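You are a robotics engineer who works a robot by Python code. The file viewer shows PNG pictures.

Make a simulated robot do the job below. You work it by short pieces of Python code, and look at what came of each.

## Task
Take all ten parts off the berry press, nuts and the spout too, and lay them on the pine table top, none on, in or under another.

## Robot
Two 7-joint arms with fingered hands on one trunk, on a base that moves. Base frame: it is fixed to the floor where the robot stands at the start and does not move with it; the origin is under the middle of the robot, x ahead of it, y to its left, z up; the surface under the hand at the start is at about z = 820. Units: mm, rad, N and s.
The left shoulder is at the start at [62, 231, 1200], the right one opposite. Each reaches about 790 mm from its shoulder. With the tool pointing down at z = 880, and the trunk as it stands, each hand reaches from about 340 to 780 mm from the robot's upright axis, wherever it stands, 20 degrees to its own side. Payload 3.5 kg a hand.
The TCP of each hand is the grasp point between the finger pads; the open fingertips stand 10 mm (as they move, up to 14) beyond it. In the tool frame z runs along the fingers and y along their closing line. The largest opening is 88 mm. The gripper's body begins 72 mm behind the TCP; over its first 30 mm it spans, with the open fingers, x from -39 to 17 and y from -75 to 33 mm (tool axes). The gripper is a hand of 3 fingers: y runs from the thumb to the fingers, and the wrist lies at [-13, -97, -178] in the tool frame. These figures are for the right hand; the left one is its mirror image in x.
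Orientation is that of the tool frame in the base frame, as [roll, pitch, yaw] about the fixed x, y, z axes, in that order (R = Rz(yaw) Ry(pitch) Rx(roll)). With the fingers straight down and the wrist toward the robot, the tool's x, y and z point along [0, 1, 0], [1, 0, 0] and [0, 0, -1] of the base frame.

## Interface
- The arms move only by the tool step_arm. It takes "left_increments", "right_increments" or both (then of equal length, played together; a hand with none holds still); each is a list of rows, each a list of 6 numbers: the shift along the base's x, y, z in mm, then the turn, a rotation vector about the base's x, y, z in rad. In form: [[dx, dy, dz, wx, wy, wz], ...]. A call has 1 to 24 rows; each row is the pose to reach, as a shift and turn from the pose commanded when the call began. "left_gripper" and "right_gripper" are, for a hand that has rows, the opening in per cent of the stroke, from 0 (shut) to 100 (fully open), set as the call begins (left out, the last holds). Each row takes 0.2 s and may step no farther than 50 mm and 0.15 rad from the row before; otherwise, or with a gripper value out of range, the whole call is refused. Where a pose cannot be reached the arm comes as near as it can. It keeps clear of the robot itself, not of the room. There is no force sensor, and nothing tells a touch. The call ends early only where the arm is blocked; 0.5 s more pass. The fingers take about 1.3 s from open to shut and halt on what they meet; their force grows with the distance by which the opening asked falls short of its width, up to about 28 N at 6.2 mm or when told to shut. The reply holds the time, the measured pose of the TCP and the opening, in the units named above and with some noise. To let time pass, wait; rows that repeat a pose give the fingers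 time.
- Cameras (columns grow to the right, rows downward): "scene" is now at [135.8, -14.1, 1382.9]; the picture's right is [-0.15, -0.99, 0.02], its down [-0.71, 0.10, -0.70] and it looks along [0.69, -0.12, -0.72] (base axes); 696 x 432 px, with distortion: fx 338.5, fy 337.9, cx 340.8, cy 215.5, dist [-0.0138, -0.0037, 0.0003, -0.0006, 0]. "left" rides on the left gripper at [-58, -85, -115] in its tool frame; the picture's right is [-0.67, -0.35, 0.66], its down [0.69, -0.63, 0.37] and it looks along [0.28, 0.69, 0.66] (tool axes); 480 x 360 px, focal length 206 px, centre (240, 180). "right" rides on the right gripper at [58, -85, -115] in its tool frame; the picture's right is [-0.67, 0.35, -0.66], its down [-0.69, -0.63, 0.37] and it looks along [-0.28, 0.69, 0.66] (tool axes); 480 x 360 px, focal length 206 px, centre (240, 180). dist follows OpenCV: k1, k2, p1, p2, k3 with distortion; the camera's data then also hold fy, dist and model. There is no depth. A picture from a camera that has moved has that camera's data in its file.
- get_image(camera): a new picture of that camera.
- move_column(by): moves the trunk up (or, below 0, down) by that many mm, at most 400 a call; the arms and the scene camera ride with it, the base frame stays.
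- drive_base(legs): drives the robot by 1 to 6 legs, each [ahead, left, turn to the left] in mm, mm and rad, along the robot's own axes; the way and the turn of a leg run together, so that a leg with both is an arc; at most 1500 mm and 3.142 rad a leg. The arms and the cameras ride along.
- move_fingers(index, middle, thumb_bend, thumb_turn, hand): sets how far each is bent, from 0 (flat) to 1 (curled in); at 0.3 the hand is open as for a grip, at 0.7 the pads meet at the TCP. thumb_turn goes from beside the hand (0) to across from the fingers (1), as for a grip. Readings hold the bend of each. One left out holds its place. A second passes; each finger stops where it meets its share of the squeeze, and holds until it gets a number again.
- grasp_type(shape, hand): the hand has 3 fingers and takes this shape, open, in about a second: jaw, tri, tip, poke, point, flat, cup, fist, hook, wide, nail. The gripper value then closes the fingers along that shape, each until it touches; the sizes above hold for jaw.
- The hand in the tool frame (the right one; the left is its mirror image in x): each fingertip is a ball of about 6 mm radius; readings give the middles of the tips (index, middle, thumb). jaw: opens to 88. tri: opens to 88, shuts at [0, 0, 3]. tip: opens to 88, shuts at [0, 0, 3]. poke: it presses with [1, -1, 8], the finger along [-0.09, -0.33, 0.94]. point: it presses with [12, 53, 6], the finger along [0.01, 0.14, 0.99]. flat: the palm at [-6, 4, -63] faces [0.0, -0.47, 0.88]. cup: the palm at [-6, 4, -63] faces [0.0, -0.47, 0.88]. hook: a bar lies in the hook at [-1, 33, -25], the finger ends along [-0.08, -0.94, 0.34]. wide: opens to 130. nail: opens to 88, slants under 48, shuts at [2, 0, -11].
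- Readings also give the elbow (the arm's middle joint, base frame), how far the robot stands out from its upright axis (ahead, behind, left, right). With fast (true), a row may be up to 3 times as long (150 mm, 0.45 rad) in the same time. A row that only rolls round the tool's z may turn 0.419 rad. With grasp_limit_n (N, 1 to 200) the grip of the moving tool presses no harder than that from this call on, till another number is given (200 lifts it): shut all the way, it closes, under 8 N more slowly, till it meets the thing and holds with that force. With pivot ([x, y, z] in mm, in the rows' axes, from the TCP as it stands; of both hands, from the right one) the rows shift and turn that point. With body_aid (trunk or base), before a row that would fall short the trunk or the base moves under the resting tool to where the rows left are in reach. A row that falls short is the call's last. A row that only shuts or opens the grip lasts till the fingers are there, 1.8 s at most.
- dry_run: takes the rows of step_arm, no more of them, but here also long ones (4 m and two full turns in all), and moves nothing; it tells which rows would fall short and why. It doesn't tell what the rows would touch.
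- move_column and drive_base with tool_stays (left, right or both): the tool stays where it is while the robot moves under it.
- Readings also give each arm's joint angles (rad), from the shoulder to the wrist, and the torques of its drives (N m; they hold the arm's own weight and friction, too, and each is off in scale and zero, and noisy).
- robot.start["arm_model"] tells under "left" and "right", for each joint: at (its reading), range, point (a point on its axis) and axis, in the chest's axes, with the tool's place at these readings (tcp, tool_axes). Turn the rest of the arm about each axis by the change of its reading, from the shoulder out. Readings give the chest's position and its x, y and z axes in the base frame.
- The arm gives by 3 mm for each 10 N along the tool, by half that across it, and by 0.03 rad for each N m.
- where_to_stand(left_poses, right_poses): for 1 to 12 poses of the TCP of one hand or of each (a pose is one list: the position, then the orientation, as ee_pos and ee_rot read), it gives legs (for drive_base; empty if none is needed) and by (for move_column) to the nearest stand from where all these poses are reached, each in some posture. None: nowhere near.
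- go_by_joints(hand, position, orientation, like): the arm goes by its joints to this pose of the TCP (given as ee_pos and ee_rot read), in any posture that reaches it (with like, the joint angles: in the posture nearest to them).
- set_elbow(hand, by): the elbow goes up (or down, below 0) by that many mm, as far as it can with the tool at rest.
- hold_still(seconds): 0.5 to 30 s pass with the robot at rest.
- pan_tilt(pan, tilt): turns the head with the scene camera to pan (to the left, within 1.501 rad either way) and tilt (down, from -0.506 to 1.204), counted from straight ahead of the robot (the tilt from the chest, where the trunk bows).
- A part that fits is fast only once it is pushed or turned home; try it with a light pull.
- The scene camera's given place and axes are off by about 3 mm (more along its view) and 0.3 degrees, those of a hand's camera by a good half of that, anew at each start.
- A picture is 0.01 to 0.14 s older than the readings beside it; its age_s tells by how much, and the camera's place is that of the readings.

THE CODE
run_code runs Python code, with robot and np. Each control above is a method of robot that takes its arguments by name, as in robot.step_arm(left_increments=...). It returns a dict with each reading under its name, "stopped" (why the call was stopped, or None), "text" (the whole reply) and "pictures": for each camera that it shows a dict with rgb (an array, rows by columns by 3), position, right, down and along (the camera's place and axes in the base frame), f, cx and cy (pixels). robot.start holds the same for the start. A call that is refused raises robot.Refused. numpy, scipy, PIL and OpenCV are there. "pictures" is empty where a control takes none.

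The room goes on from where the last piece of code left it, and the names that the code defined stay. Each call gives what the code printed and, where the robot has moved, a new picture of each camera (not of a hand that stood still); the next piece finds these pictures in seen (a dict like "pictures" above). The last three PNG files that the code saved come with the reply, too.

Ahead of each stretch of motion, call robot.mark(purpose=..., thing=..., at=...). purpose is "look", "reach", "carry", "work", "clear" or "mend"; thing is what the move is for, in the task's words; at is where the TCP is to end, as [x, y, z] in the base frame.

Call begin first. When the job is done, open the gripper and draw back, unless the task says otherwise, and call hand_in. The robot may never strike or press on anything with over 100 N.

Request:
begin()

```text
The code runs in /workdir/runs/start0.
time: 0.0
left_ee_pos: [403.4, 46.6, 1266.7]
left_ee_rot: [3.141, -0.001, 1.571]
left_grip_width: 87.6
left_shape: jaw
left_bend: [0.3, 0.3, 0.3, 0.97]
left_fingertips: [[-5.3, 49.0, 2.3], [8.9, 50.0, 3.1], [-0.3, -49.5, 1.3]]
left_joint angles: [2.286, 0.983, -1.257, 1.922, 2.353, -2.009, 2.126]
left_joint torques: [13.37, 2.24, 3.98, -3.07, -0.36, -0.14, -0.03]
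left_elbow: [267.2, 341.0, 1391.0]
right_ee_pos: [410.5, -223.6, 1205.0]
right_ee_rot: [-3.141, 0.0, 1.571]
right_grip_width: 87.6
right_shape: jaw
right_bend: [0.3, 0.3, 0.3, 0.97]
right_fingertips: [[5.0, 49.8, 2.7], [-9.3, 49.9, 2.8], [-0.1, -49.9, 0.8]]
right_joint angles: [1.667, 1.491, -0.813, 2.22, -2.224, 1.988, -2.648]
right_joint torques: [7.87, 3.93, 3.03, -3.38, -0.61, -0.15, -0.11]
right_elbow: [203.9, -484.8, 1286.0]
trunk travel left (down, up): [-250.0, 205.0]
robot x, y, heading: [3.0, 1.2, -0.002]
stands out: [475.0, 230.0, 397.0, 548.0]
chest position: [6.5, -1.1, 1174.4]
chest axes: [[0.9935, 0.0001, -0.1142], [0.0, 1.0, 0.0007], [0.1142, -0.0007, 0.9935]]
head pan, tilt: [-0.154, 0.688]
at 0 s; pictures: scene, right, left
```

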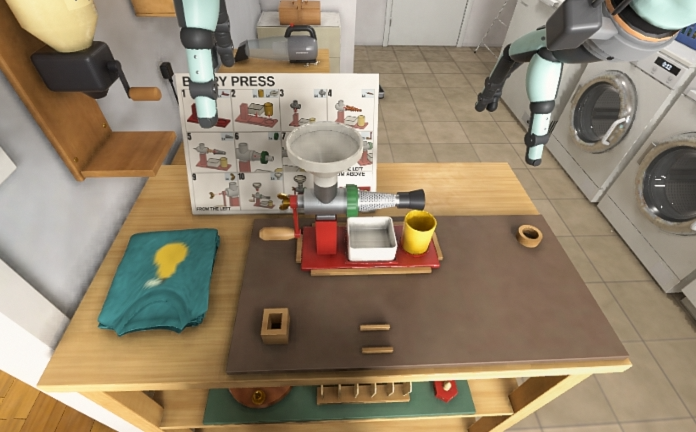

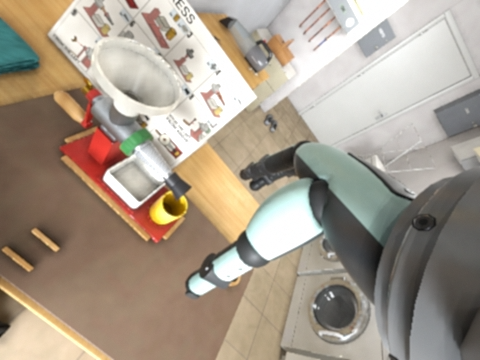

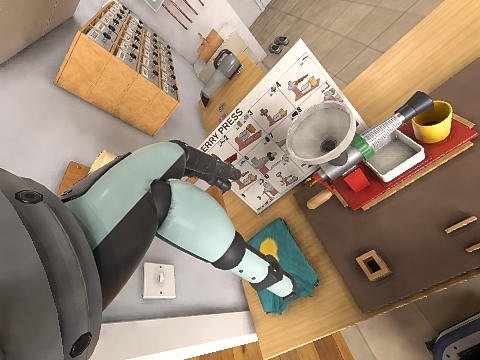

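```python
from PIL import Image
import cv2, os
print(robot.start.keys())
P=robot.start['pictures']
for k,v in P.items():
    print(k,{a:(b if a!='rgb' else b.shape) for a,b in v.items()})
def crop(img,box,s,name):
    im=Image.fromarray(img).crop(box)
    im=im.resize((int(im.width*s),int(im.height*s)),Image.LANCZOS); im.save(name)
crop(P['scene']['rgb'],(170,65,390,225),6,'a.png')
crop(P['scene']['rgb'],(240,110,460,290),6,'b.png')
print(robot.start['arm_model'])
print(os.listdir('.'))
```

```text
dict_keys(['stopped', 'text', 'time', 'left_ee_pos', 'left_ee_rot', 'left_grip_width', 'left_shape', 'left_bend', 'left_fingertips', 'left_joint angles', 'left_joint torques', 'left_elbow', 'right_ee_pos', 'right_ee_rot', 'right_grip_width', 'right_shape', 'right_bend', 'right_fingertips', 'right_joint angles', 'right_joint torques', 'right_elbow', 'trunk travel left (down, up)', 'robot x, y, heading', 'stands out', 'chest position', 'chest axes', 'head pan, tilt', 'pictures', 'arm_model'])
scene {'position': array([ 135.8,  -14.1, 1382.9]), 'right': array([-0.1522, -0.9882,  0.0168]), 'down': array([-0.7112,  0.0977, -0.6961]), 'along': array([ 0.6863, -0.1178, -0.7177]), 'f': 338.5, 'cx': 340.8, 'cy': 215.5, 'fy': 337.9, 'dist': array([-0.0138, -0.0037,  0.0003, -0.0006,  0.    ]), 'model': 'radial', 'age_s': 0.082, 'rgb': (432, 696, 3)}
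right {'position': array([ 324.5, -163.9, 1318.5]), 'right': array([ 0.3504, -0.67  ,  0.6544]), 'down': array([-0.6283, -0.6864, -0.3663]), 'along': array([ 0.6946, -0.2828, -0.6615]), 'f': 206.4, 'cx': 240.0, 'cy': 180.0, 'age_s': 0.106, 'rgb': (360, 480, 3)}
left {'position': array([ 317.8,   -9.3, 1382.4]), 'right': array([-0.3481, -0.6707, -0.655 ]), 'down': array([-0.6285,  0.6854, -0.3678]), 'along': array([ 0.6956,  0.2836, -0.6602]), 'f': 206.4, 'cx': 240.0, 'cy': 180.0, 'age_s': 0.094, 'rgb': (360, 480, 3)}
{'left': {'at': [2.28656, 0.98227, -1.25594, 1.92091, 2.3534, -2.0094, 2.12651], 'range': [[-1.15192, 2.96706], [-0.40143, 2.56563], [-2.56563, 2.56563], [0.03491, 2.51327], [-2.86234, 2.86234], [-2.86234, 2.86234], [-3.00197, 3.00197]], 'point': [[36.9, 173.9, 0.8], [51.9, 231.5, 32.3], [104.6, 272.4, 93.2], [234.9, 342.1, 246.3], [256.2, 254.8, 280.1], [262.6, 62.1, 305.0], [300.6, 62.1, 265.2]], 'axis': [[0.0007, -0.9556, -0.2948], [-0.658, -0.2224, 0.7194], [-0.584, -0.4524, -0.674], [0.7729, -0.056, -0.632], [-0.0328, 0.9912, -0.128], [-0.8774, 0.4565, -0.1473], [-0.6906, 0.0016, 0.7232]], 'slides': [False, False, False, False, False, False, False], 'tcp': [379.5, 49.1, 139.7], 'tool_axes': [[0.0001, 1.0, -0.0022], [0.9932, 0.0002, 0.1163], [0.1163, -0.0022, -0.9932]]}, 'right': {'at': [1.66644, 1.49016, -0.81245, 2.21971, -2.22407, 1.98863, -2.64766], 'range': [[-1.15192, 2.96706], [-0.40143, 2.56563], [-2.56563, 2.56563], [0.03491, 2.51327], [-2.86234, 2.86234], [-2.86234, 2.86234], [-3.00197, 3.00197]], 'point': [[36.9, -172.1, 1.1], [56.7, -233.1, 22.0], [90.0, -312.2, 50.0], [185.2, -483.1, 133.7], [227.8, -411.5, 181.3], [278.0, -234.3, 243.5], [315.9, -234.3, 203.7]], 'axis': [[-0.0008, -0.9551, 0.2962], [0.0979, -0.2949, -0.9505], [0.3689, -0.8763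, 0.3099], [-0.7067, -0.0479, 0.7059], [0.258, 0.9115, 0.3202], [0.0479, 0.762, -0.6458], [0.6901, -0.0004, -0.7237]], 'slides': [False, False, False, False, False, False, False], 'tcp': [394.7, -221.7, 78.0], 'tool_axes': [[-0.0001, 1.0, -0.0007], [0.9933, 0.0002, 0.1156], [0.1156, -0.0006, -0.9933]]}}
['now.json', '.link', '.new', 'a.png', '.mark', '.shown', 'printed.txt', 'pics', 'b.png']
at 0 s; pictures: a.png, b.png
```

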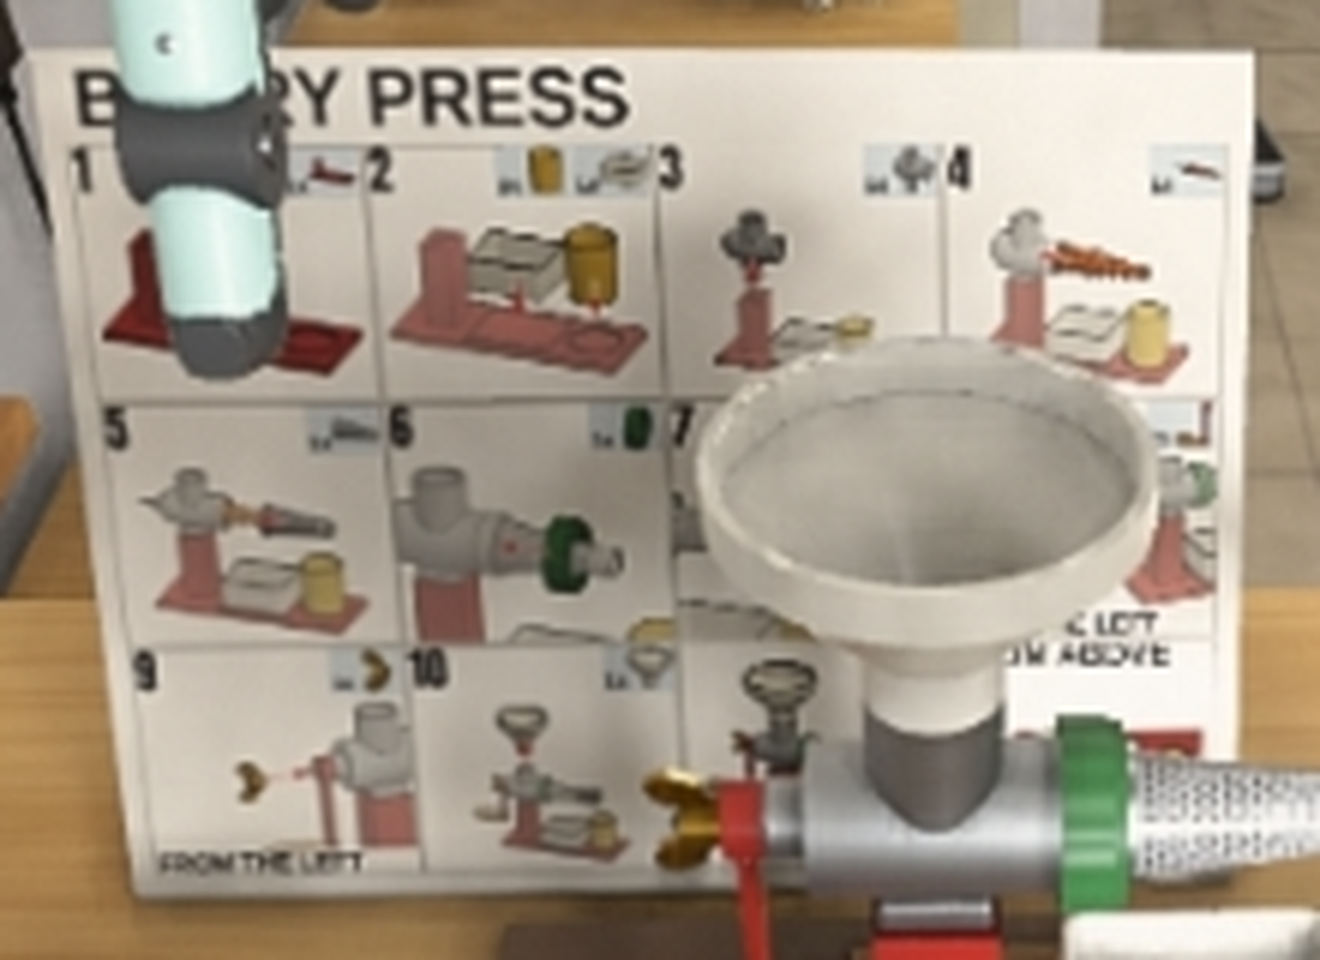

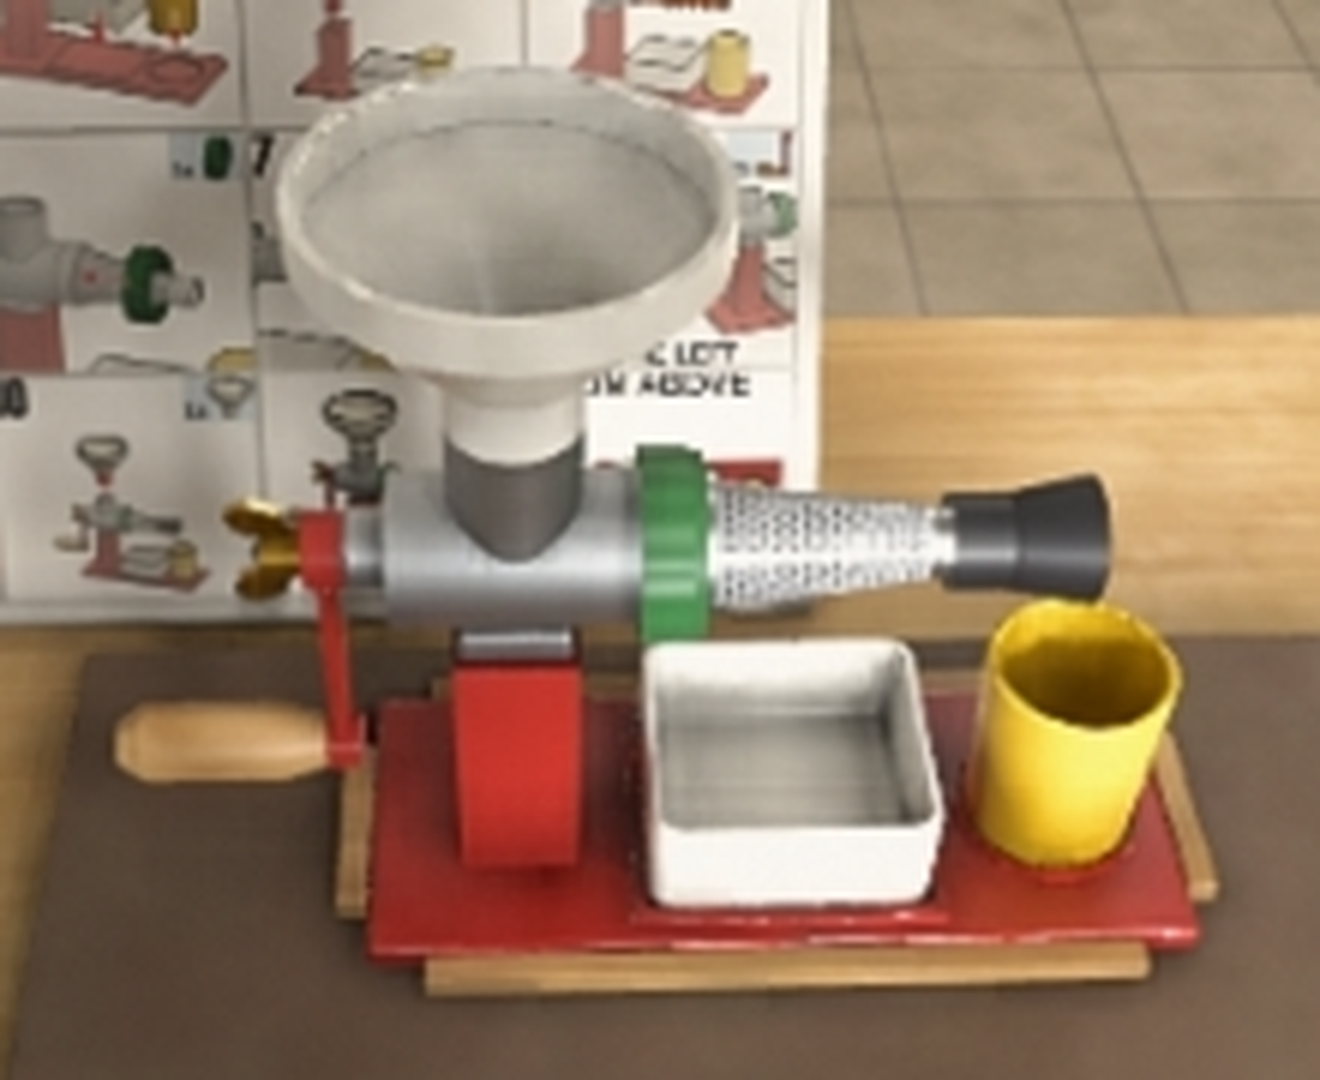

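```python
from scipy.spatial.transform import Rotation as Rot
from PIL import ImageDraw
np.set_printoptions(precision=1,suppress=True)
def grab(cam,n=6):
    ps=[robot.get_image(camera=cam)['pictures'][cam] for i in range(n)]
    p=dict(ps[-1]); p['rgb']=np.mean([q['rgb'].astype(float) for q in ps],0).round().astype(np.uint8)
    for k in ['position','right','down','along']:
        p[k]=np.mean([q[k] for q in ps],0)
    return p
def KM(p):
    K=np.array([[p['f'],0,p['cx']],[0,p.get('fy',p['f']),p['cy']],[0,0,1.]])
    d=np.array(p.get('dist',np.zeros(5)),float)
    R=np.array([p['right'],p['down'],p['along']],float)
    u,s,vt=np.linalg.svd(R); R=u@vt
    return K,d,R
def ray(p,u,v):
    K,d,R=KM(p)
    x=cv2.undistortPoints(np.array([[[u,v]]],float),K,d)[0,0]
    r=R.T@np.array([x[0],x[1],1.]); return np.array(p['position'],float),r/np.linalg.norm(r)
def onp(p,u,v,val,ax=2):
    o,r=ray(p,u,v); return o+r*(val-o[ax])/r[ax]
def proj(p,X):
    K,d,R=KM(p); X=np.atleast_2d(np.array(X,float))
    c=(X-p['position'])@R.T
    return cv2.projectPoints(c,np.zeros(3),np.zeros(3),K,d)[0][:,0]
def tri(*obs):
    A=np.zeros((3,3));b=np.zeros(3);rs=[]
    for p,u,v in obs:
        o,r=ray(p,u,v);M=np.eye(3)-np.outer(r,r);A+=M;b+=M@o;rs.append((o,M))
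    X=np.linalg.solve(A,b); return X,np.array([np.linalg.norm(M@(X-o)) for o,M in rs])
def view(p,box,s,name,pts=None,lines=None,grid=10,gam=1.0):
    img=p['rgb']
    if gam!=1: img=(255*(img/255.)**gam).astype(np.uint8)
    im=Image.fromarray(img).crop(box); im=im.resize((int(im.width*s),int(im.height*s)),Image.BICUBIC)
    d=ImageDraw.Draw(im)
    f=lambda q:((q[0]+.5-box[0])*s,(q[1]+.5-box[1])*s)
    if grid:
        for u in range((box[0]//grid+1)*grid,box[2],grid):
            x=f((u,0))[0]; d.line([(x,0),(x,8)],fill=(0,0,255)); d.text((x-8,9),str(u),fill=(0,0,255))
        for v in range((box[1]//grid+1)*grid,box[3],grid):
            y=f((0,v))[1]; d.line([(0,y),(8,y)],fill=(0,0,255)); d.text((10,y-5),str(v),fill=(0,0,255))
    if pts is not None:
        for q in proj(p,pts):
            x,y=f(q); d.ellipse([x-3,y-3,x+3,y+3],outline=(255,0,255))
    if lines is not None:
        for L in lines:
            d.line([f(q) for q in proj(p,L)],fill=(0,255,255),width=1)
    im.save(name)
S0=grab('scene',10);R0=grab('right',10);L0=grab('left',10)
view(S0,(0,0,696,432),2,'a.png',grid=50)
view(R0,(40,20,220,250),5,'b.png')
view(L0,(270,70,480,230),6,'c.png')
for n,(u,v) in dict(tFL=(38,386),tFR=(632,364),tBR=(506,163),mFL=(227,372),mFR=(628,357),mBR=(540,215),mBL=(254,216),shBR=(376,212),shBL=(193,214),shirt1=(217,230),shirt2=(205,322),shirt3=(98,328),shirt4=(133,234)).items():
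    print(n,onp(S0,u,v,820))
```

```text
tFL [373.  415.3 820. ]
tFR [ 266.2 -535.9  820. ]
tBR [ 813.  -592.9  820. ]
mFL [354.5 126.2 820. ]
mFR [ 277.8 -537.6  820. ]
mBR [ 611.6 -574.3  820. ]
mBL [699.7  91.6 820. ]
shBR [ 674.1 -190.1  820. ]
shBL [725.3 230.8 820. ]
shirt1 [667.1 171.3 820. ]
shirt2 [447.3 171.  820. ]
shirt3 [461.5 353.9 820. ]
shirt4 [680.2 351.  820. ]
at 0 s; pictures: a.png, b.png, c.png
```

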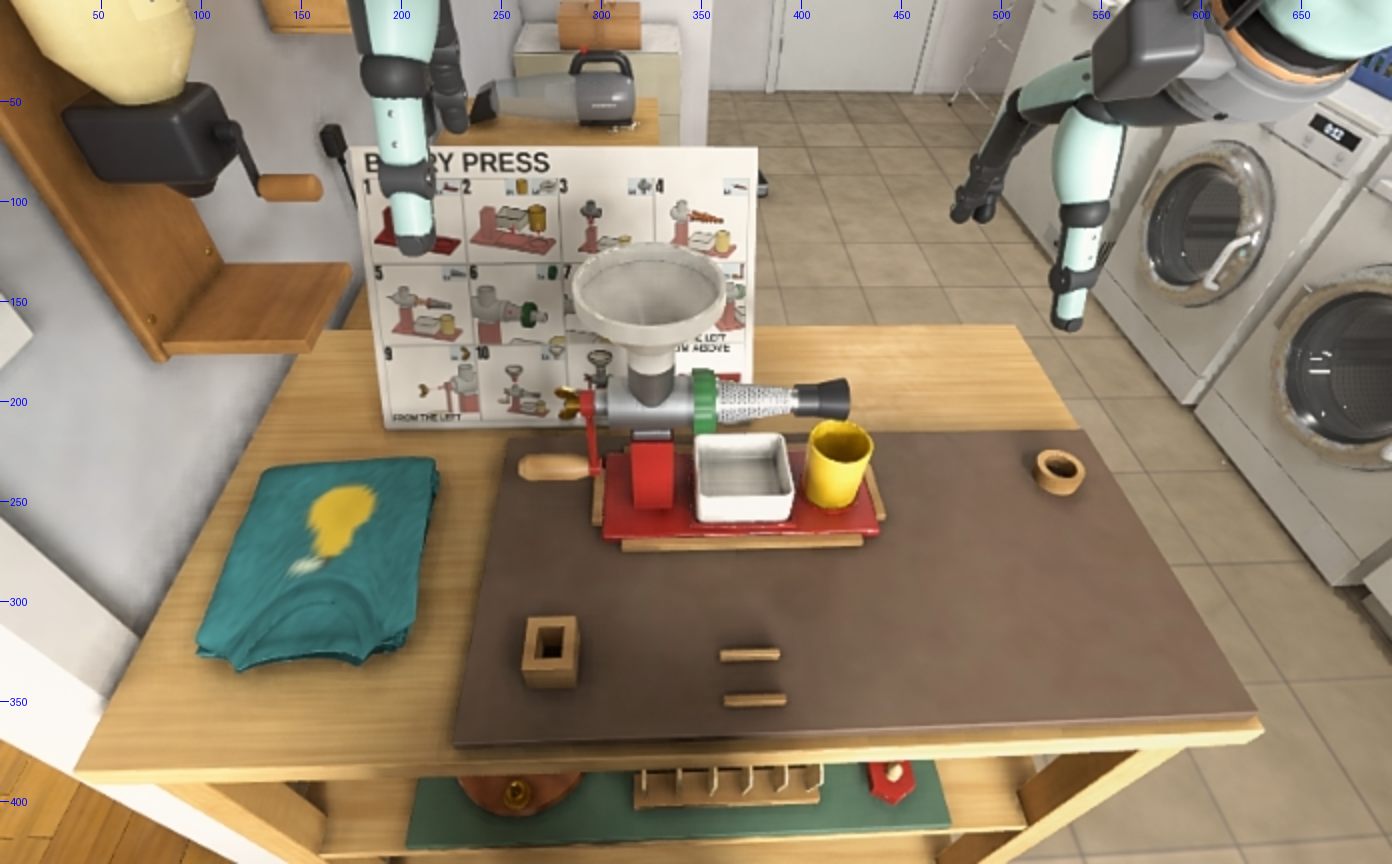

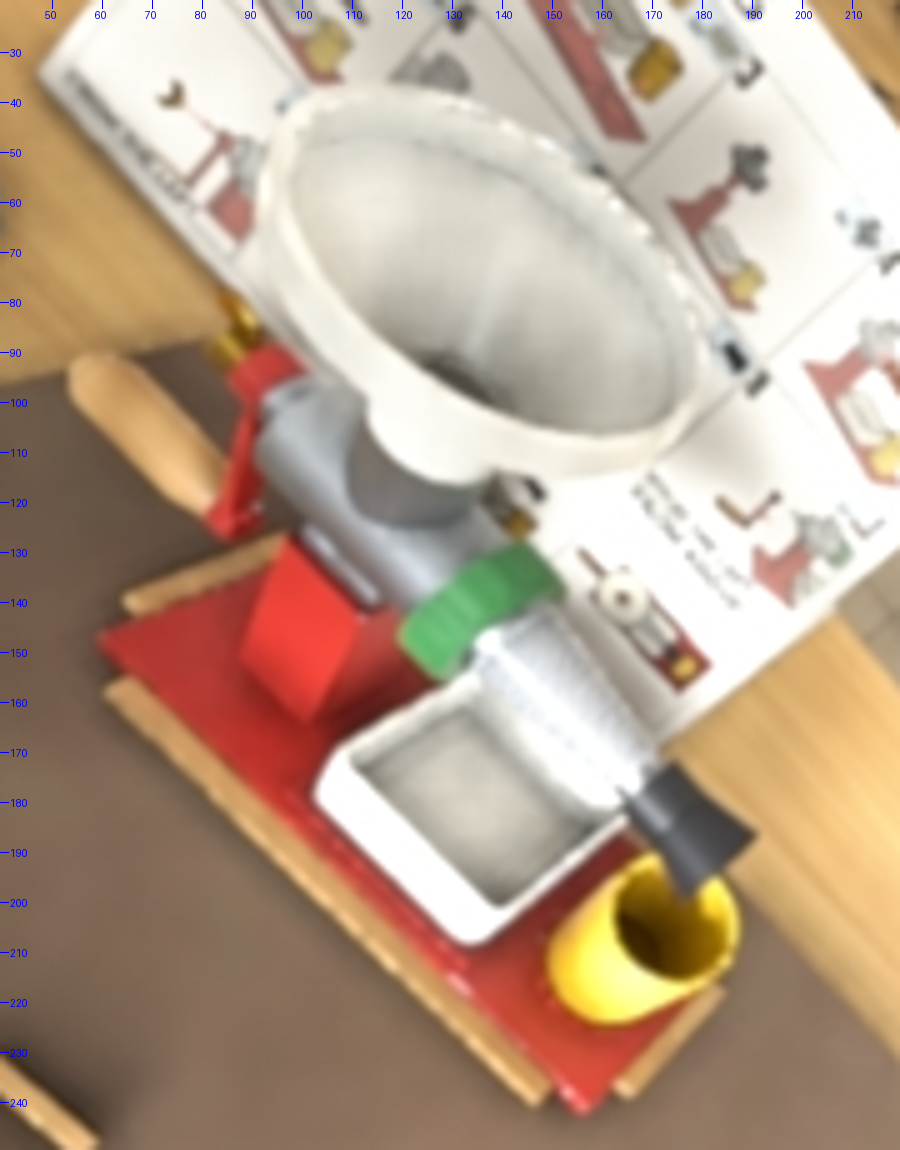

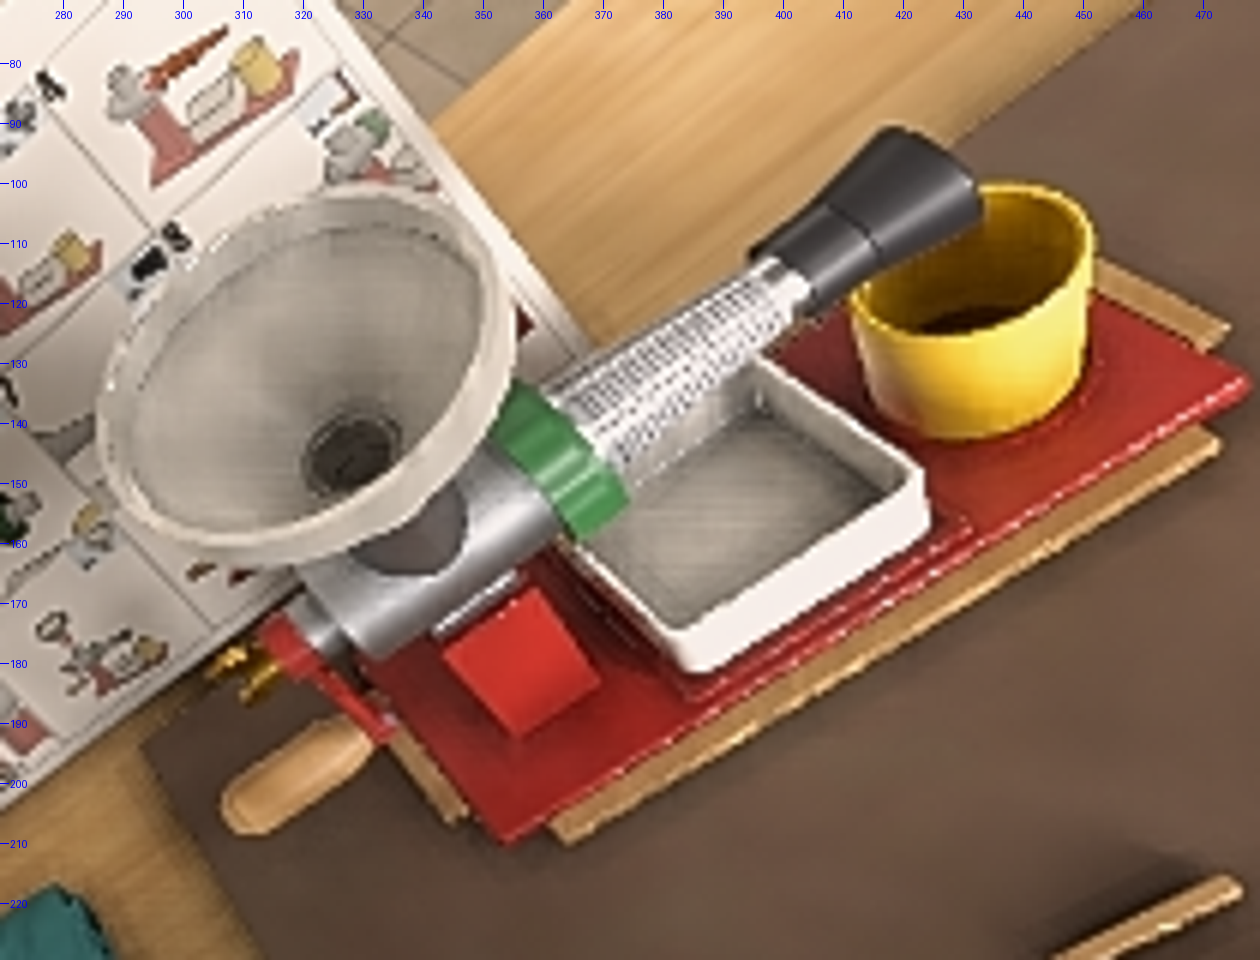

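```python
view(S0,(250,170,350,280),12,'a.png')
view(S0,(340,170,450,280),12,'b.png')
view(S0,(180,70,385,220),7,'c.png',grid=0)
```

```text
at 0 s; pictures: a.png, b.png, c.png
```

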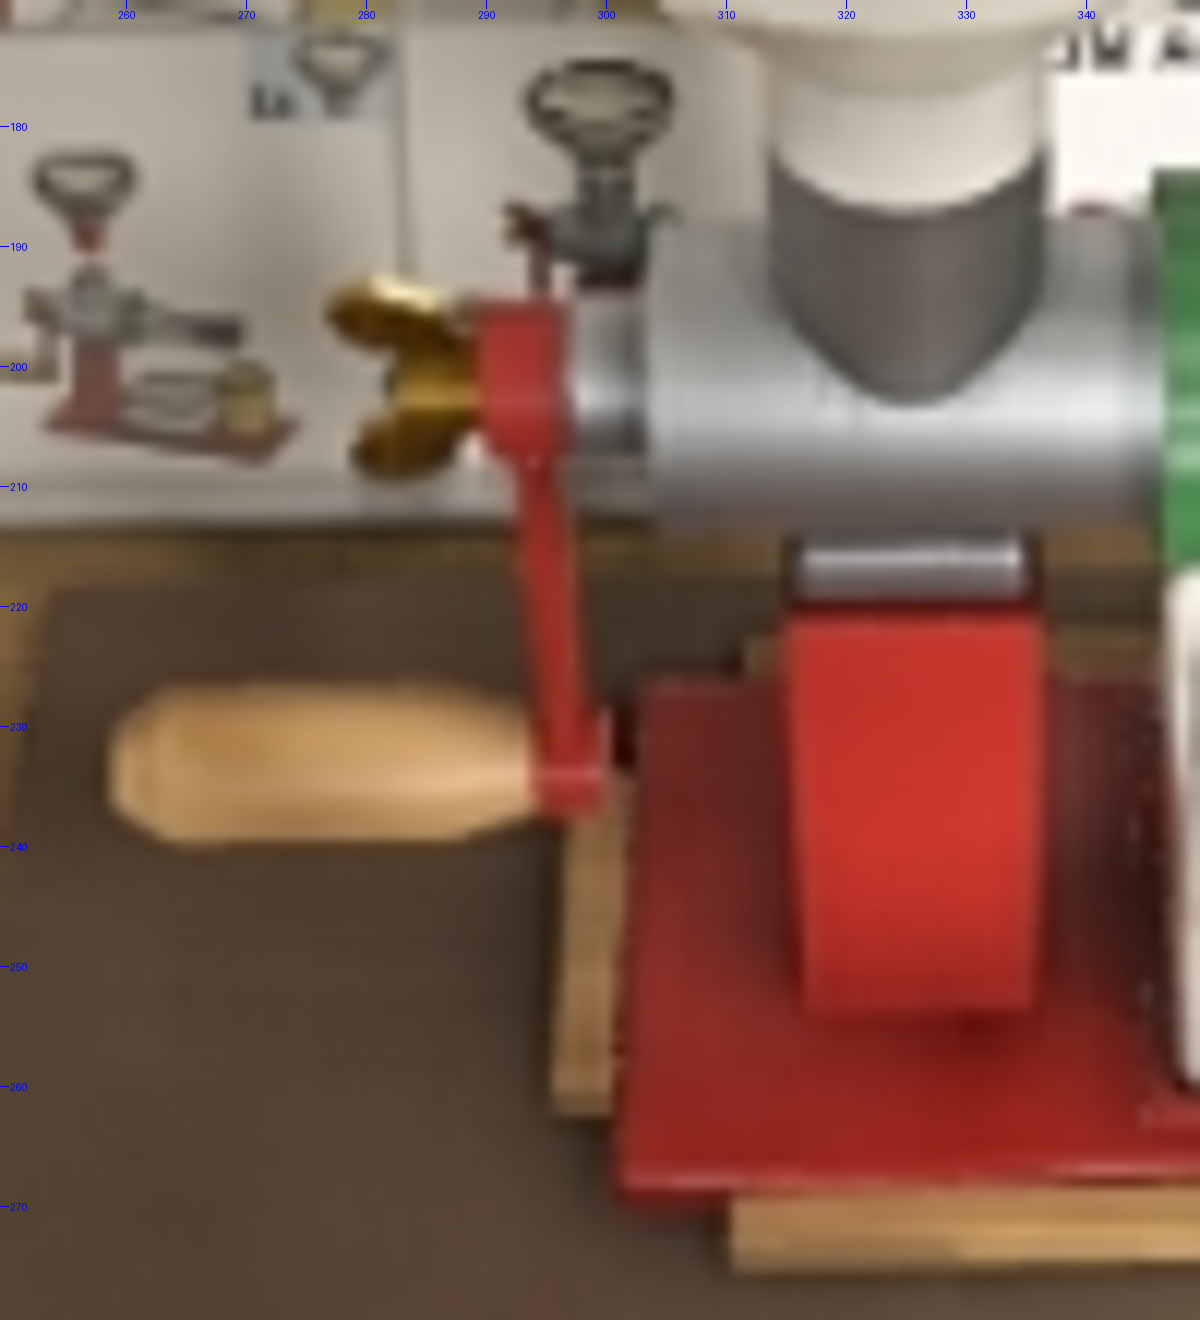

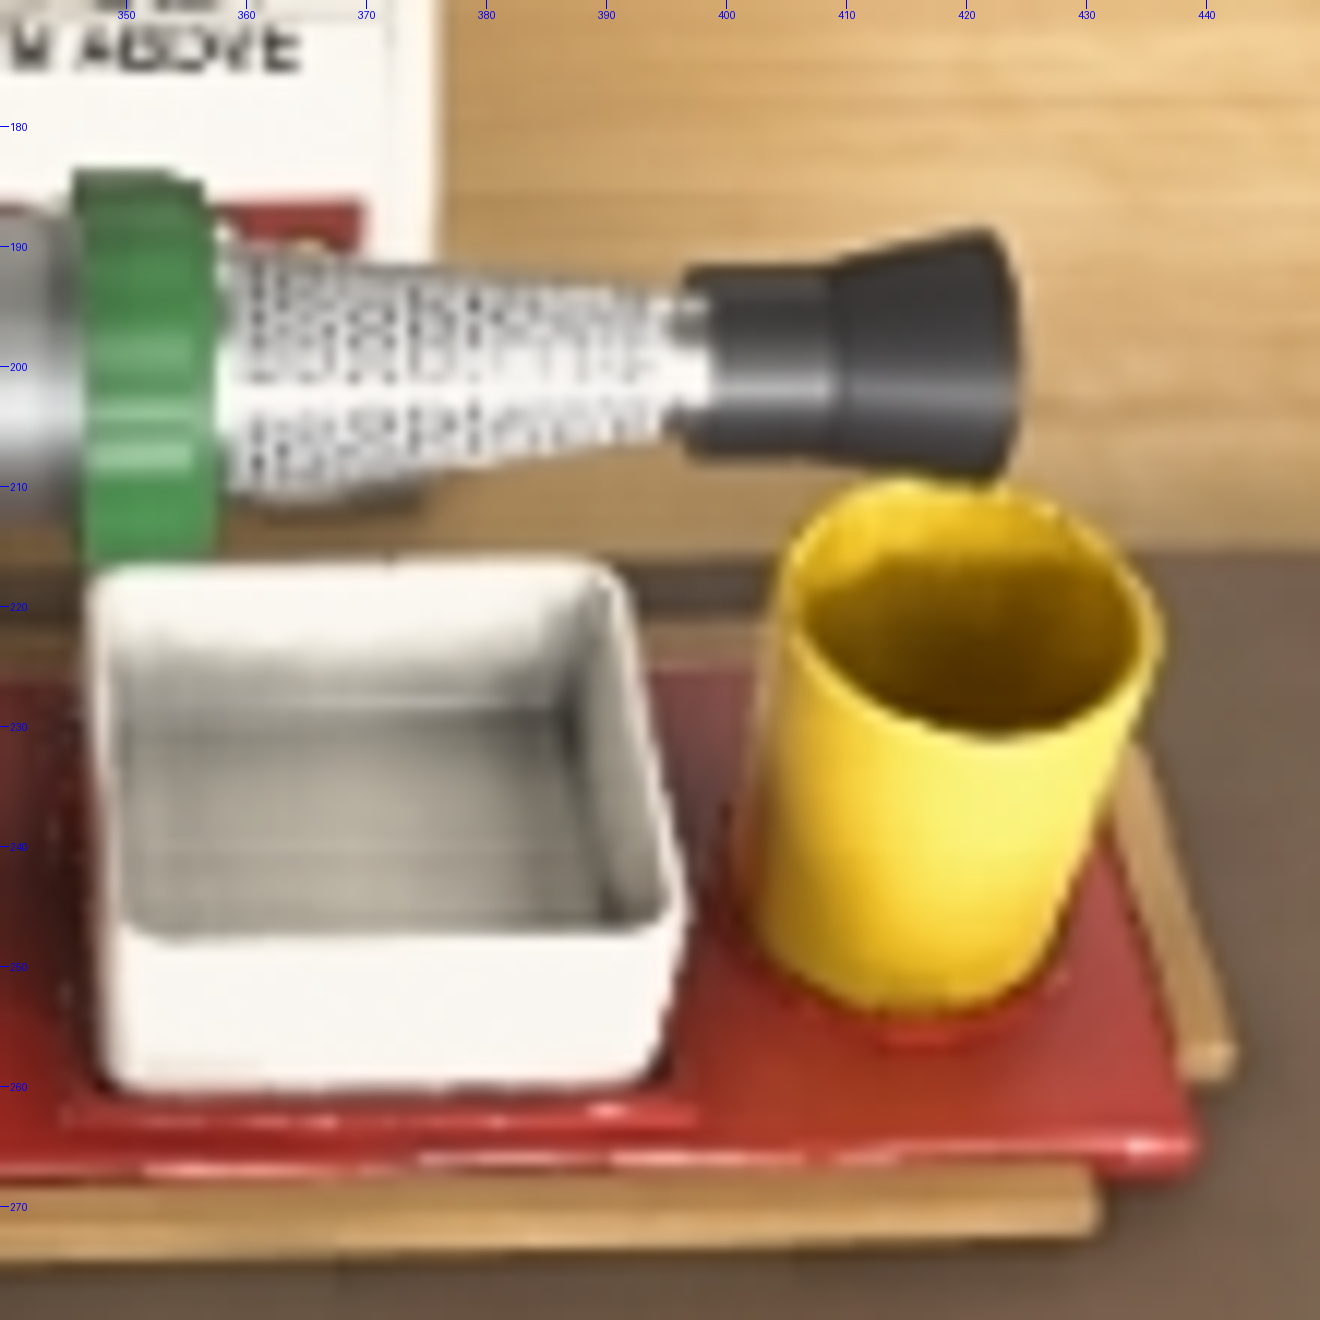

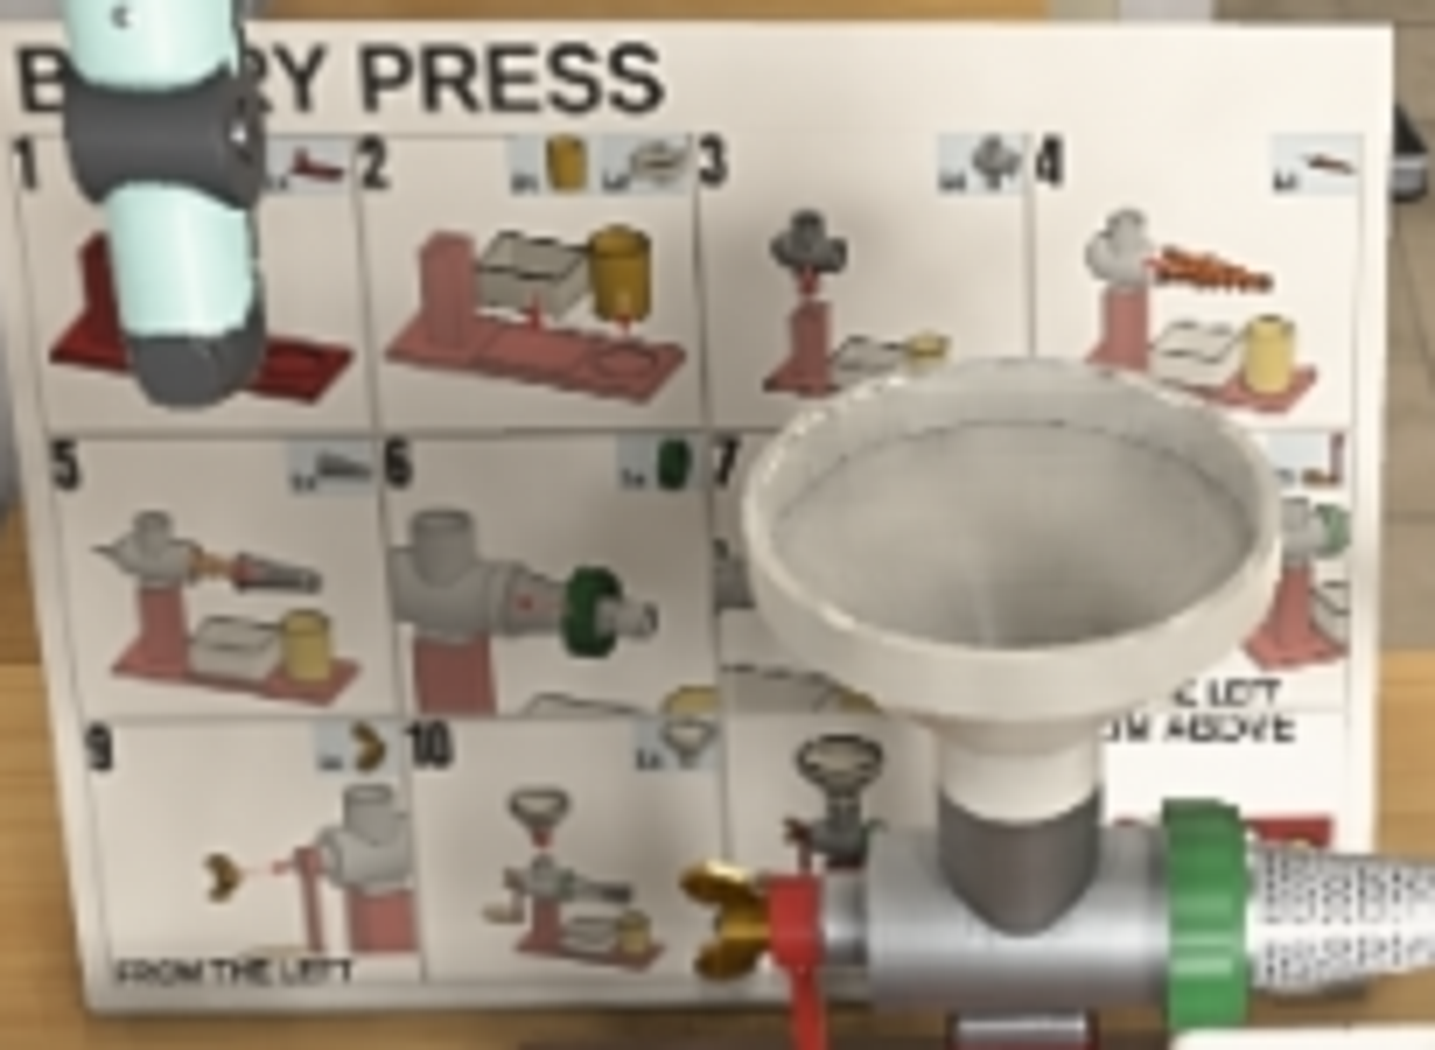

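```python
F=dict(pTL=((315.3,221),(343.3,178),(96.5,127.5)),pTR=((336.3,220.7),(358.3,167.3),(111,144.5)),
pBL=((316.8,253.7),(355.7,192.2),(87.3,150.5)),pBR=((335.5,253.2),(369.3,182.5),(101,164.5)),
bFL=((301.3,268),(353.5,209.5),(59,146.5)),bFR=((439,265),(477.5,132.5),(156,241.5)),
cupTop=((420,220),(431.5,112.5),(174.5,203)),
hopTop=((324.5,141.5),(321,130),(136.5,72)),
hub=((293,200.5),(318,177),(93,94)),
handle=((264,233),(311,203.5),(60,97)),
spoutEnd=((421.5,199),(424.5,98),(183.5,193)),
ring=((351,201),(360,145.5),(135.5,141.5)))
for k,(s,l,r) in F.items():
    print(k,*tri((S0,*s),(L0,*l),(R0,*r)))
```

```text
pTL [546.8 -36.2 948.4] [3.5 3.3 2.1]
pTR [542.  -72.1 948.4] [4.  4.7 3.2]
pBL [546.2 -35.5 857.3] [4.3 3.2 2.7]
pBR [543.5 -72.  855.7] [4.3 4.2 3.1]
bFL [517.1  -3.2 856.6] [4.2 3.5 2.8]
bFR [ 488.2 -264.3  854.7] [4.9 4.  4.3]
cupTop [ 543.5 -230.5  928.4] [4.8 2.8 3.9]
hopTop [ 548.   -57.1 1110. ] [2.  2.9 1.9]
hub [567.   -1.3 984.5] [3.8 3.1 2. ]
handle [576.3  58.9 897.8] [2.4 4.4 3.1]
spoutEnd [ 544.8 -223.3  980.5] [4.5 4.1 3.7]
ring [557.3 -99.7 981.1] [5.1 4.8 3.4]
at 0 s; pictures: none, as the robot has not moved
```

```python
view(L0,(220,160,480,360),5,'a.png')
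view(R0,(0,160,260,360),5,'b.png')
view(S0,(200,280,420,400),6,'c.png')
```

```text
at 0 s; pictures: a.png, b.png, c.png
```

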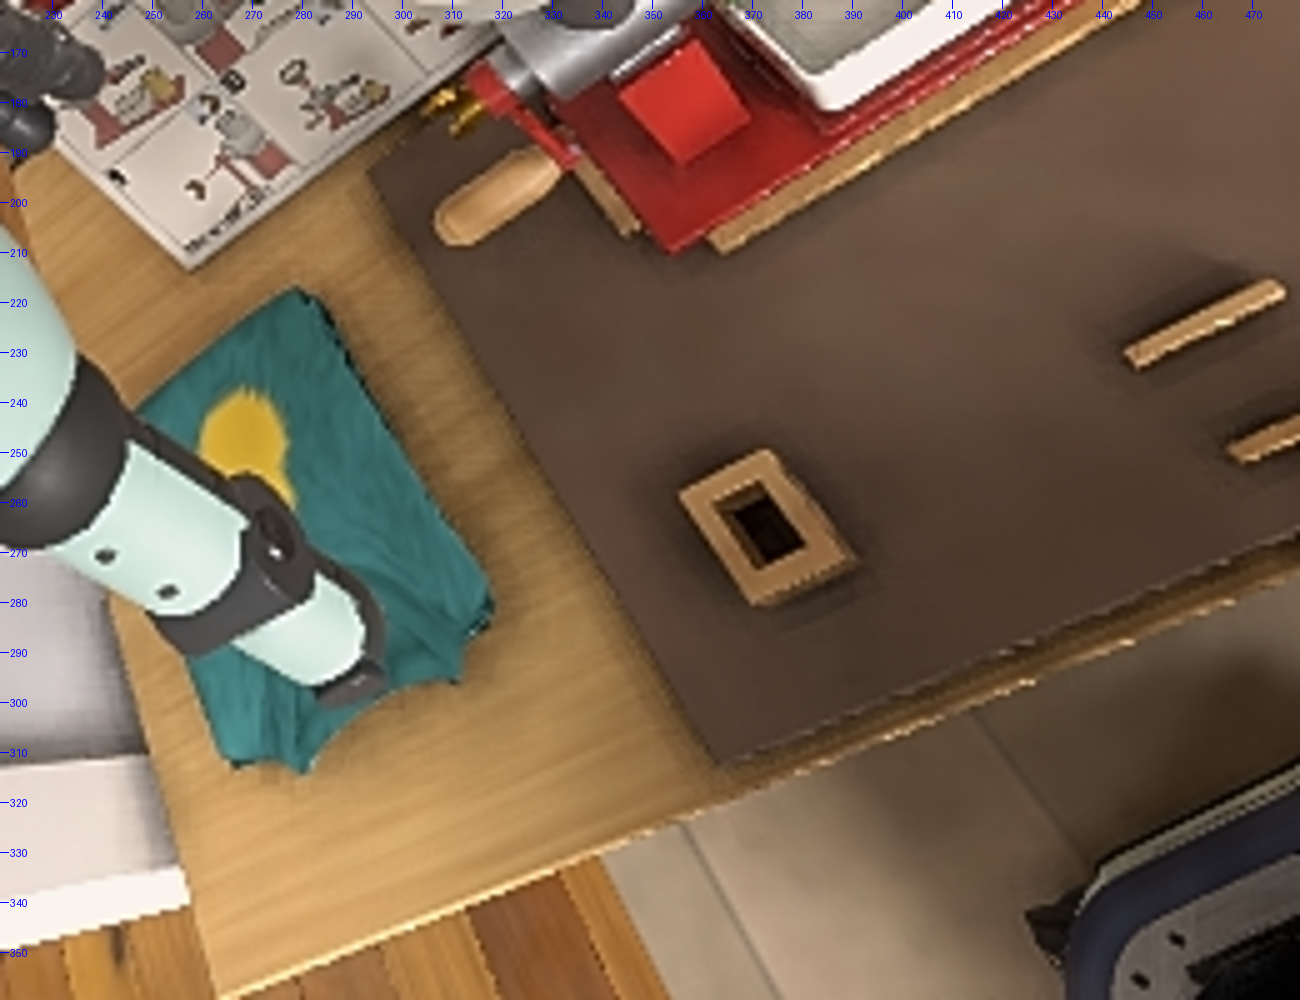

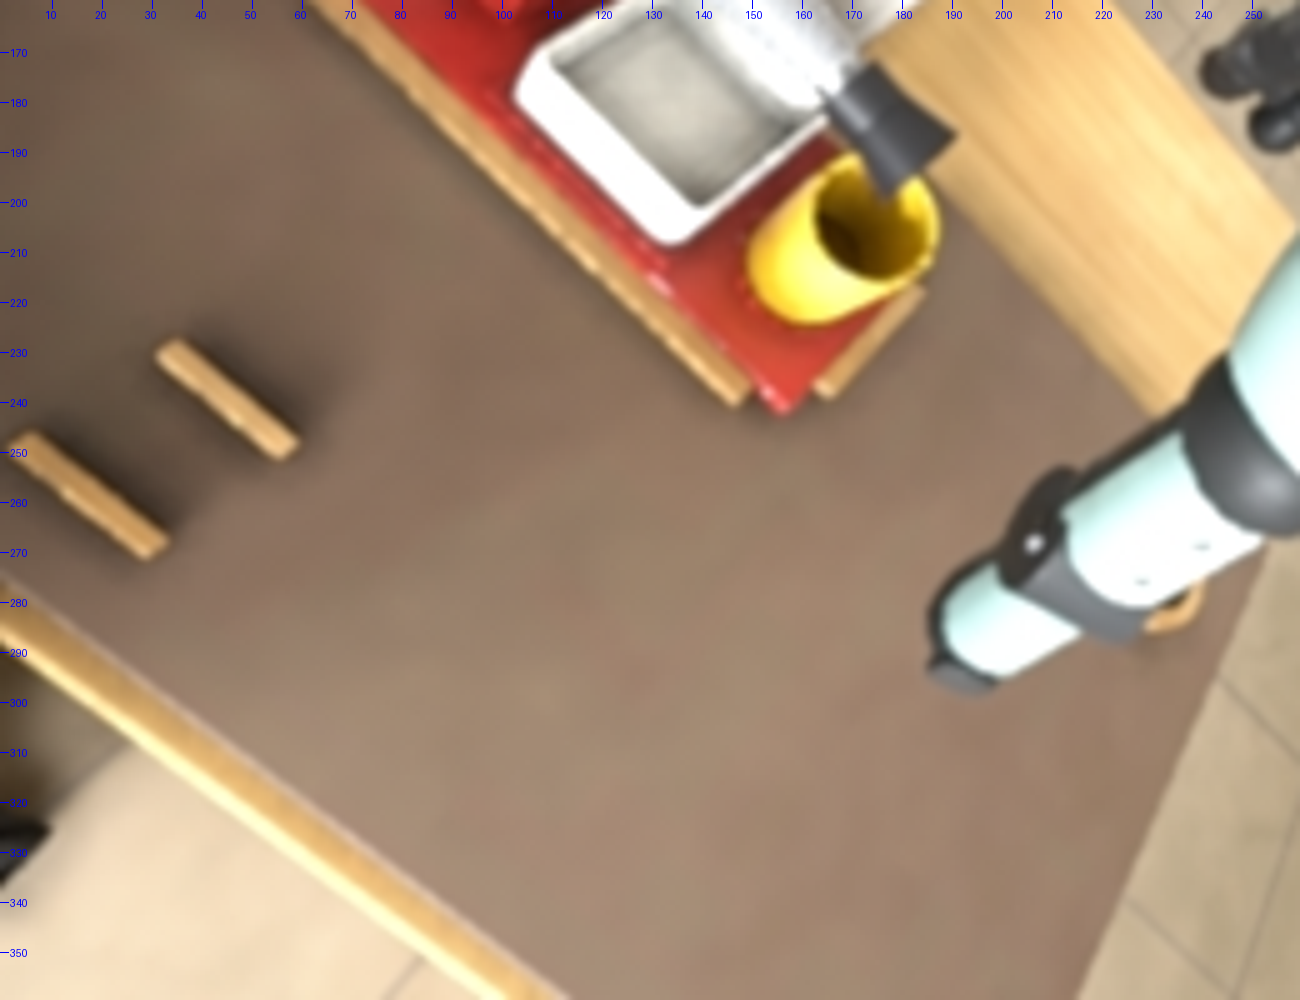

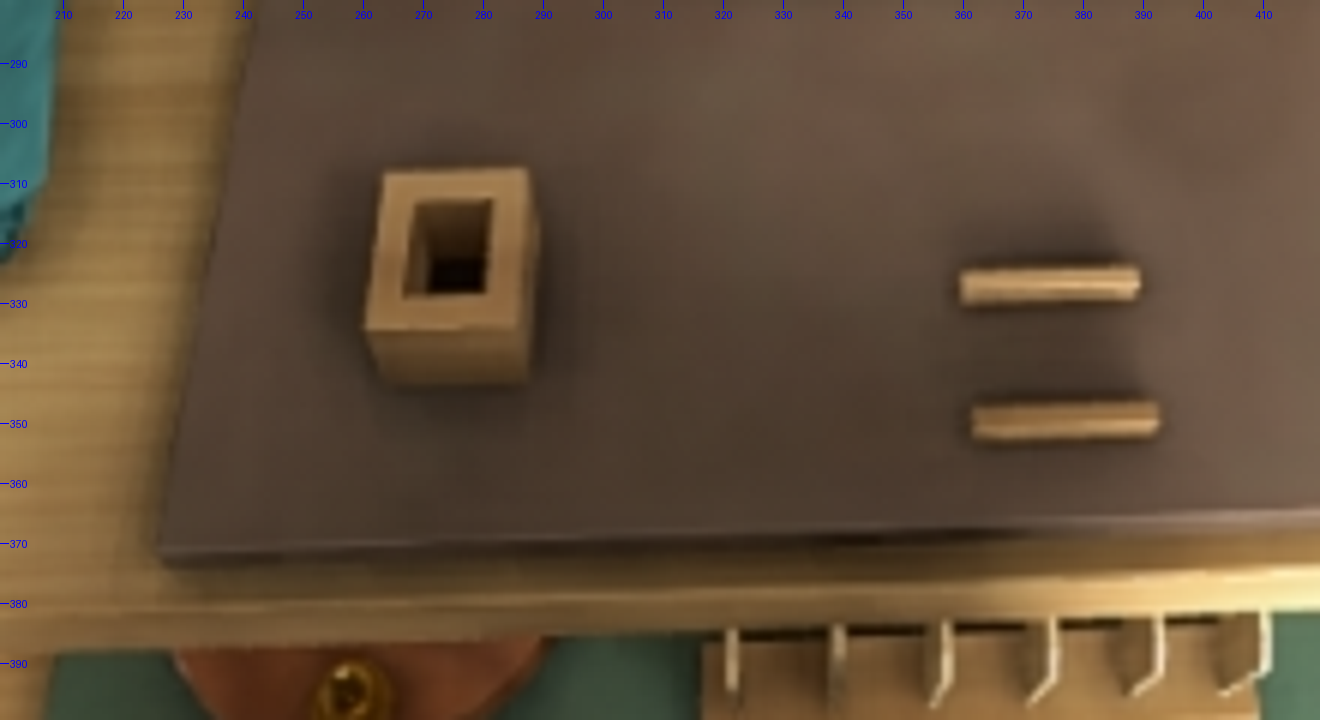

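```python
from scipy.optimize import least_squares
F.update(dict(
sockBL=((263.3,307.8),(355.3,258.3),None),sockBR=((287.3,307.3),(373,249.3),None),sockFL=((260.2,334.2),(370.5,280.5),None),sockFR=((285.5,333.8),(390.5,271),None),
matFL=((226,371.5),(364,312.5),None),matBL=((253.5,218.5),(292.5,193.7),None),
bar1L=((359.7,326.8),(446,231),(33,229)),bar1R=((389.3,326),(475.5,217),(57.5,250)),
bar2L=((361.7,349),(466.5,250.5),(3.5,247.5)),bar2R=((392.5,348.3),None,(31.3,269.3)),
sheetBL=((193,213.5),(257.5,213),(47,34)),
tabFL=((38,386),(263,359.5),None),
))
cams=[S0,L0,R0]
def adj(p,x):
    q=dict(p); Rm=Rot.from_rotvec(x[3:6]).as_matrix()
    q['position']=p['position']+x[:3]
    for k in ['right','down','along']: q[k]=Rm@p[k]
    return q
names=list(F)
X0=np.array([tri(*[(c,*o) for c,o in zip(cams,F[k]) if o])[0] for k in names])
for off in (0,0.5):
  def res(x):
    cs=[adj(c,x[6*i:6*i+6]) for i,c in enumerate(cams)]
    X=x[18:].reshape(-1,3); r=[]
    for j,k in enumerate(names):
        w=0.5 if k in('cupTop','hopTop','hub','handle','spoutEnd','ring','tabFL') else 1.6
        for c,o in zip(cs,F[k]):
            if o: r+=list((proj(c,X[j])[0]-np.array(o)-off)*w)
    for i,s in enumerate((1,.6,.6)):
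        r+=list(x[6*i:6*i+3]/(3*s))+list(x[6*i+3:6*i+6]/(0.0052*s))
    return np.array(r)
  sol=least_squares(res,np.r_[np.zeros(18),X0.ravel()])
  print(off,sol.cost); print(sol.x[:18].reshape(3,6)*[1,1,1,57.3,57.3,57.3])
  for k,X,x0 in zip(names,sol.x[18:].reshape(-1,3),X0): print(k,X,x0)
```

```text
0 10.822358998267804
[[ 1.4  2.4 -1.3  0.1 -0.1  0.2]
 [-0.6  0.6 -1.7  0.1  0.1  0. ]
 [ 0.1 -1.4  2.2 -0.1 -0.  -0.1]]
pTL [550.9 -34.1 942.8] [546.8 -36.2 948.4]
pTR [546.  -70.4 942.7] [542.  -72.1 948.4]
pBL [550.3 -33.3 850.5] [546.2 -35.5 857.3]
pBR [547.5 -70.2 848.9] [543.5 -72.  855.7]
bFL [520.4  -0.7 850.6] [517.1  -3.2 856.6]
bFR [ 491.3 -264.7  848.9] [ 488.2 -264.3  854.7]
cupTop [ 547.1 -231.   923.1] [ 543.5 -230.5  928.4]
hopTop [ 552.5  -55.3 1106.2] [ 548.   -57.1 1110. ]
hub [571.6   1.3 979.2] [567.   -1.3 984.5]
handle [580.5  62.5 891.7] [576.3  58.9 897.8]
spoutEnd [ 549.5 -223.9  974.7] [ 544.8 -223.3  980.5]
ring [561.9 -98.4 975.3] [557.3 -99.7 981.1]
sockBL [429.7  65.5 877.3] [434.   64.  866.8]
sockBR [424.8  26.6 877.9] [429.1  24.2 866.9]
sockFL [384.2  69.8 878.3] [387.3  68.5 868.3]
sockFR [380.   30.7 877. ] [383.2  28.4 866.2]
matFL [351.2 128.1 835.9] [353.6 127.9 825.2]
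matBL [676.7  94.6 837.6] [689.5  93.5 822.6]
bar1L [390.3 -89.8 844.7] [388.8 -91.2 849.1]
bar1R [ 384.8 -139.2  843.2] [ 383.2 -140.1  847.6]
bar2L [352.  -85.5 845.9] [350.8 -86.8 849.7]
bar2R [ 346.9 -134.9  844.3] [ 343.8 -135.6  851.2]
sheetBL [715.  231.  833.6] [707.2 223.9 842.4]
tabFL [374.5 420.9 819.4] [377.5 425.1 810.7]
0.5 9.283823882169425
[[ 1.3  2.5 -1.2  0.1 -0.1  0.2]
 [-0.5  0.3 -1.2  0.1  0.1  0. ]
 [ 0.  -1.2  1.7 -0.1 -0.  -0.1]]
pTL [550.7 -34.7 941.6] [546.8 -36.2 948.4]
pTR [545.9 -71.1 941.4] [542.  -72.1 948.4]
pBL [550.1 -34.  848.9] [546.2 -35.5 857.3]
pBR [547.4 -71.  847.2] [543.5 -72.  855.7]
bFL [520.   -1.3 849.1] [517.1  -3.2 856.6]
bFR [ 491.3 -266.2  846.8] [ 488.2 -264.3  854.7]
cupTop [ 547.3 -232.2  921.3] [ 543.5 -230.5  928.4]
hopTop [ 552.1  -55.8 1105.6] [ 548.   -57.1 1110. ]
hub [571.3   0.8 978.3] [567.   -1.3 984.5]
handle [580.1  62.  890.5] [576.3  58.9 897.8]
spoutEnd [ 549.6 -225.1  973.3] [ 544.8 -223.3  980.5]
ring [561.9 -99.1 974.1] [557.3 -99.7 981.1]
sockBL [429.3  65.1 876.1] [434.   64.  866.8]
sockBR [424.4  26.1 876.7] [429.1  24.2 866.9]
sockFL [383.8  69.5 877.1] [387.3  68.5 868.3]
sockFR [379.6  30.3 875.7] [383.2  28.4 866.2]
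matFL [350.8 127.9 834.5] [353.6 127.9 825.2]
matBL [675.3  93.8 837.2] [689.5  93.5 822.6]
bar1L [389.9 -90.5 843.3] [388.8 -91.2 849.1]
bar1R [ 384.4 -139.9  841.7] [ 383.2 -140.1  847.6]
bar2L [351.5 -86.  844.7] [350.8 -86.8 849.7]
bar2R [ 346.3 -135.6  843. ] [ 343.8 -135.6  851.2]
sheetBL [714.5 230.4 832.4] [707.2 223.9 842.4]
tabFL [374.  421.  818.3] [377.5 425.1 810.7]
at 0 s; pictures: none, as the robot has not moved
```

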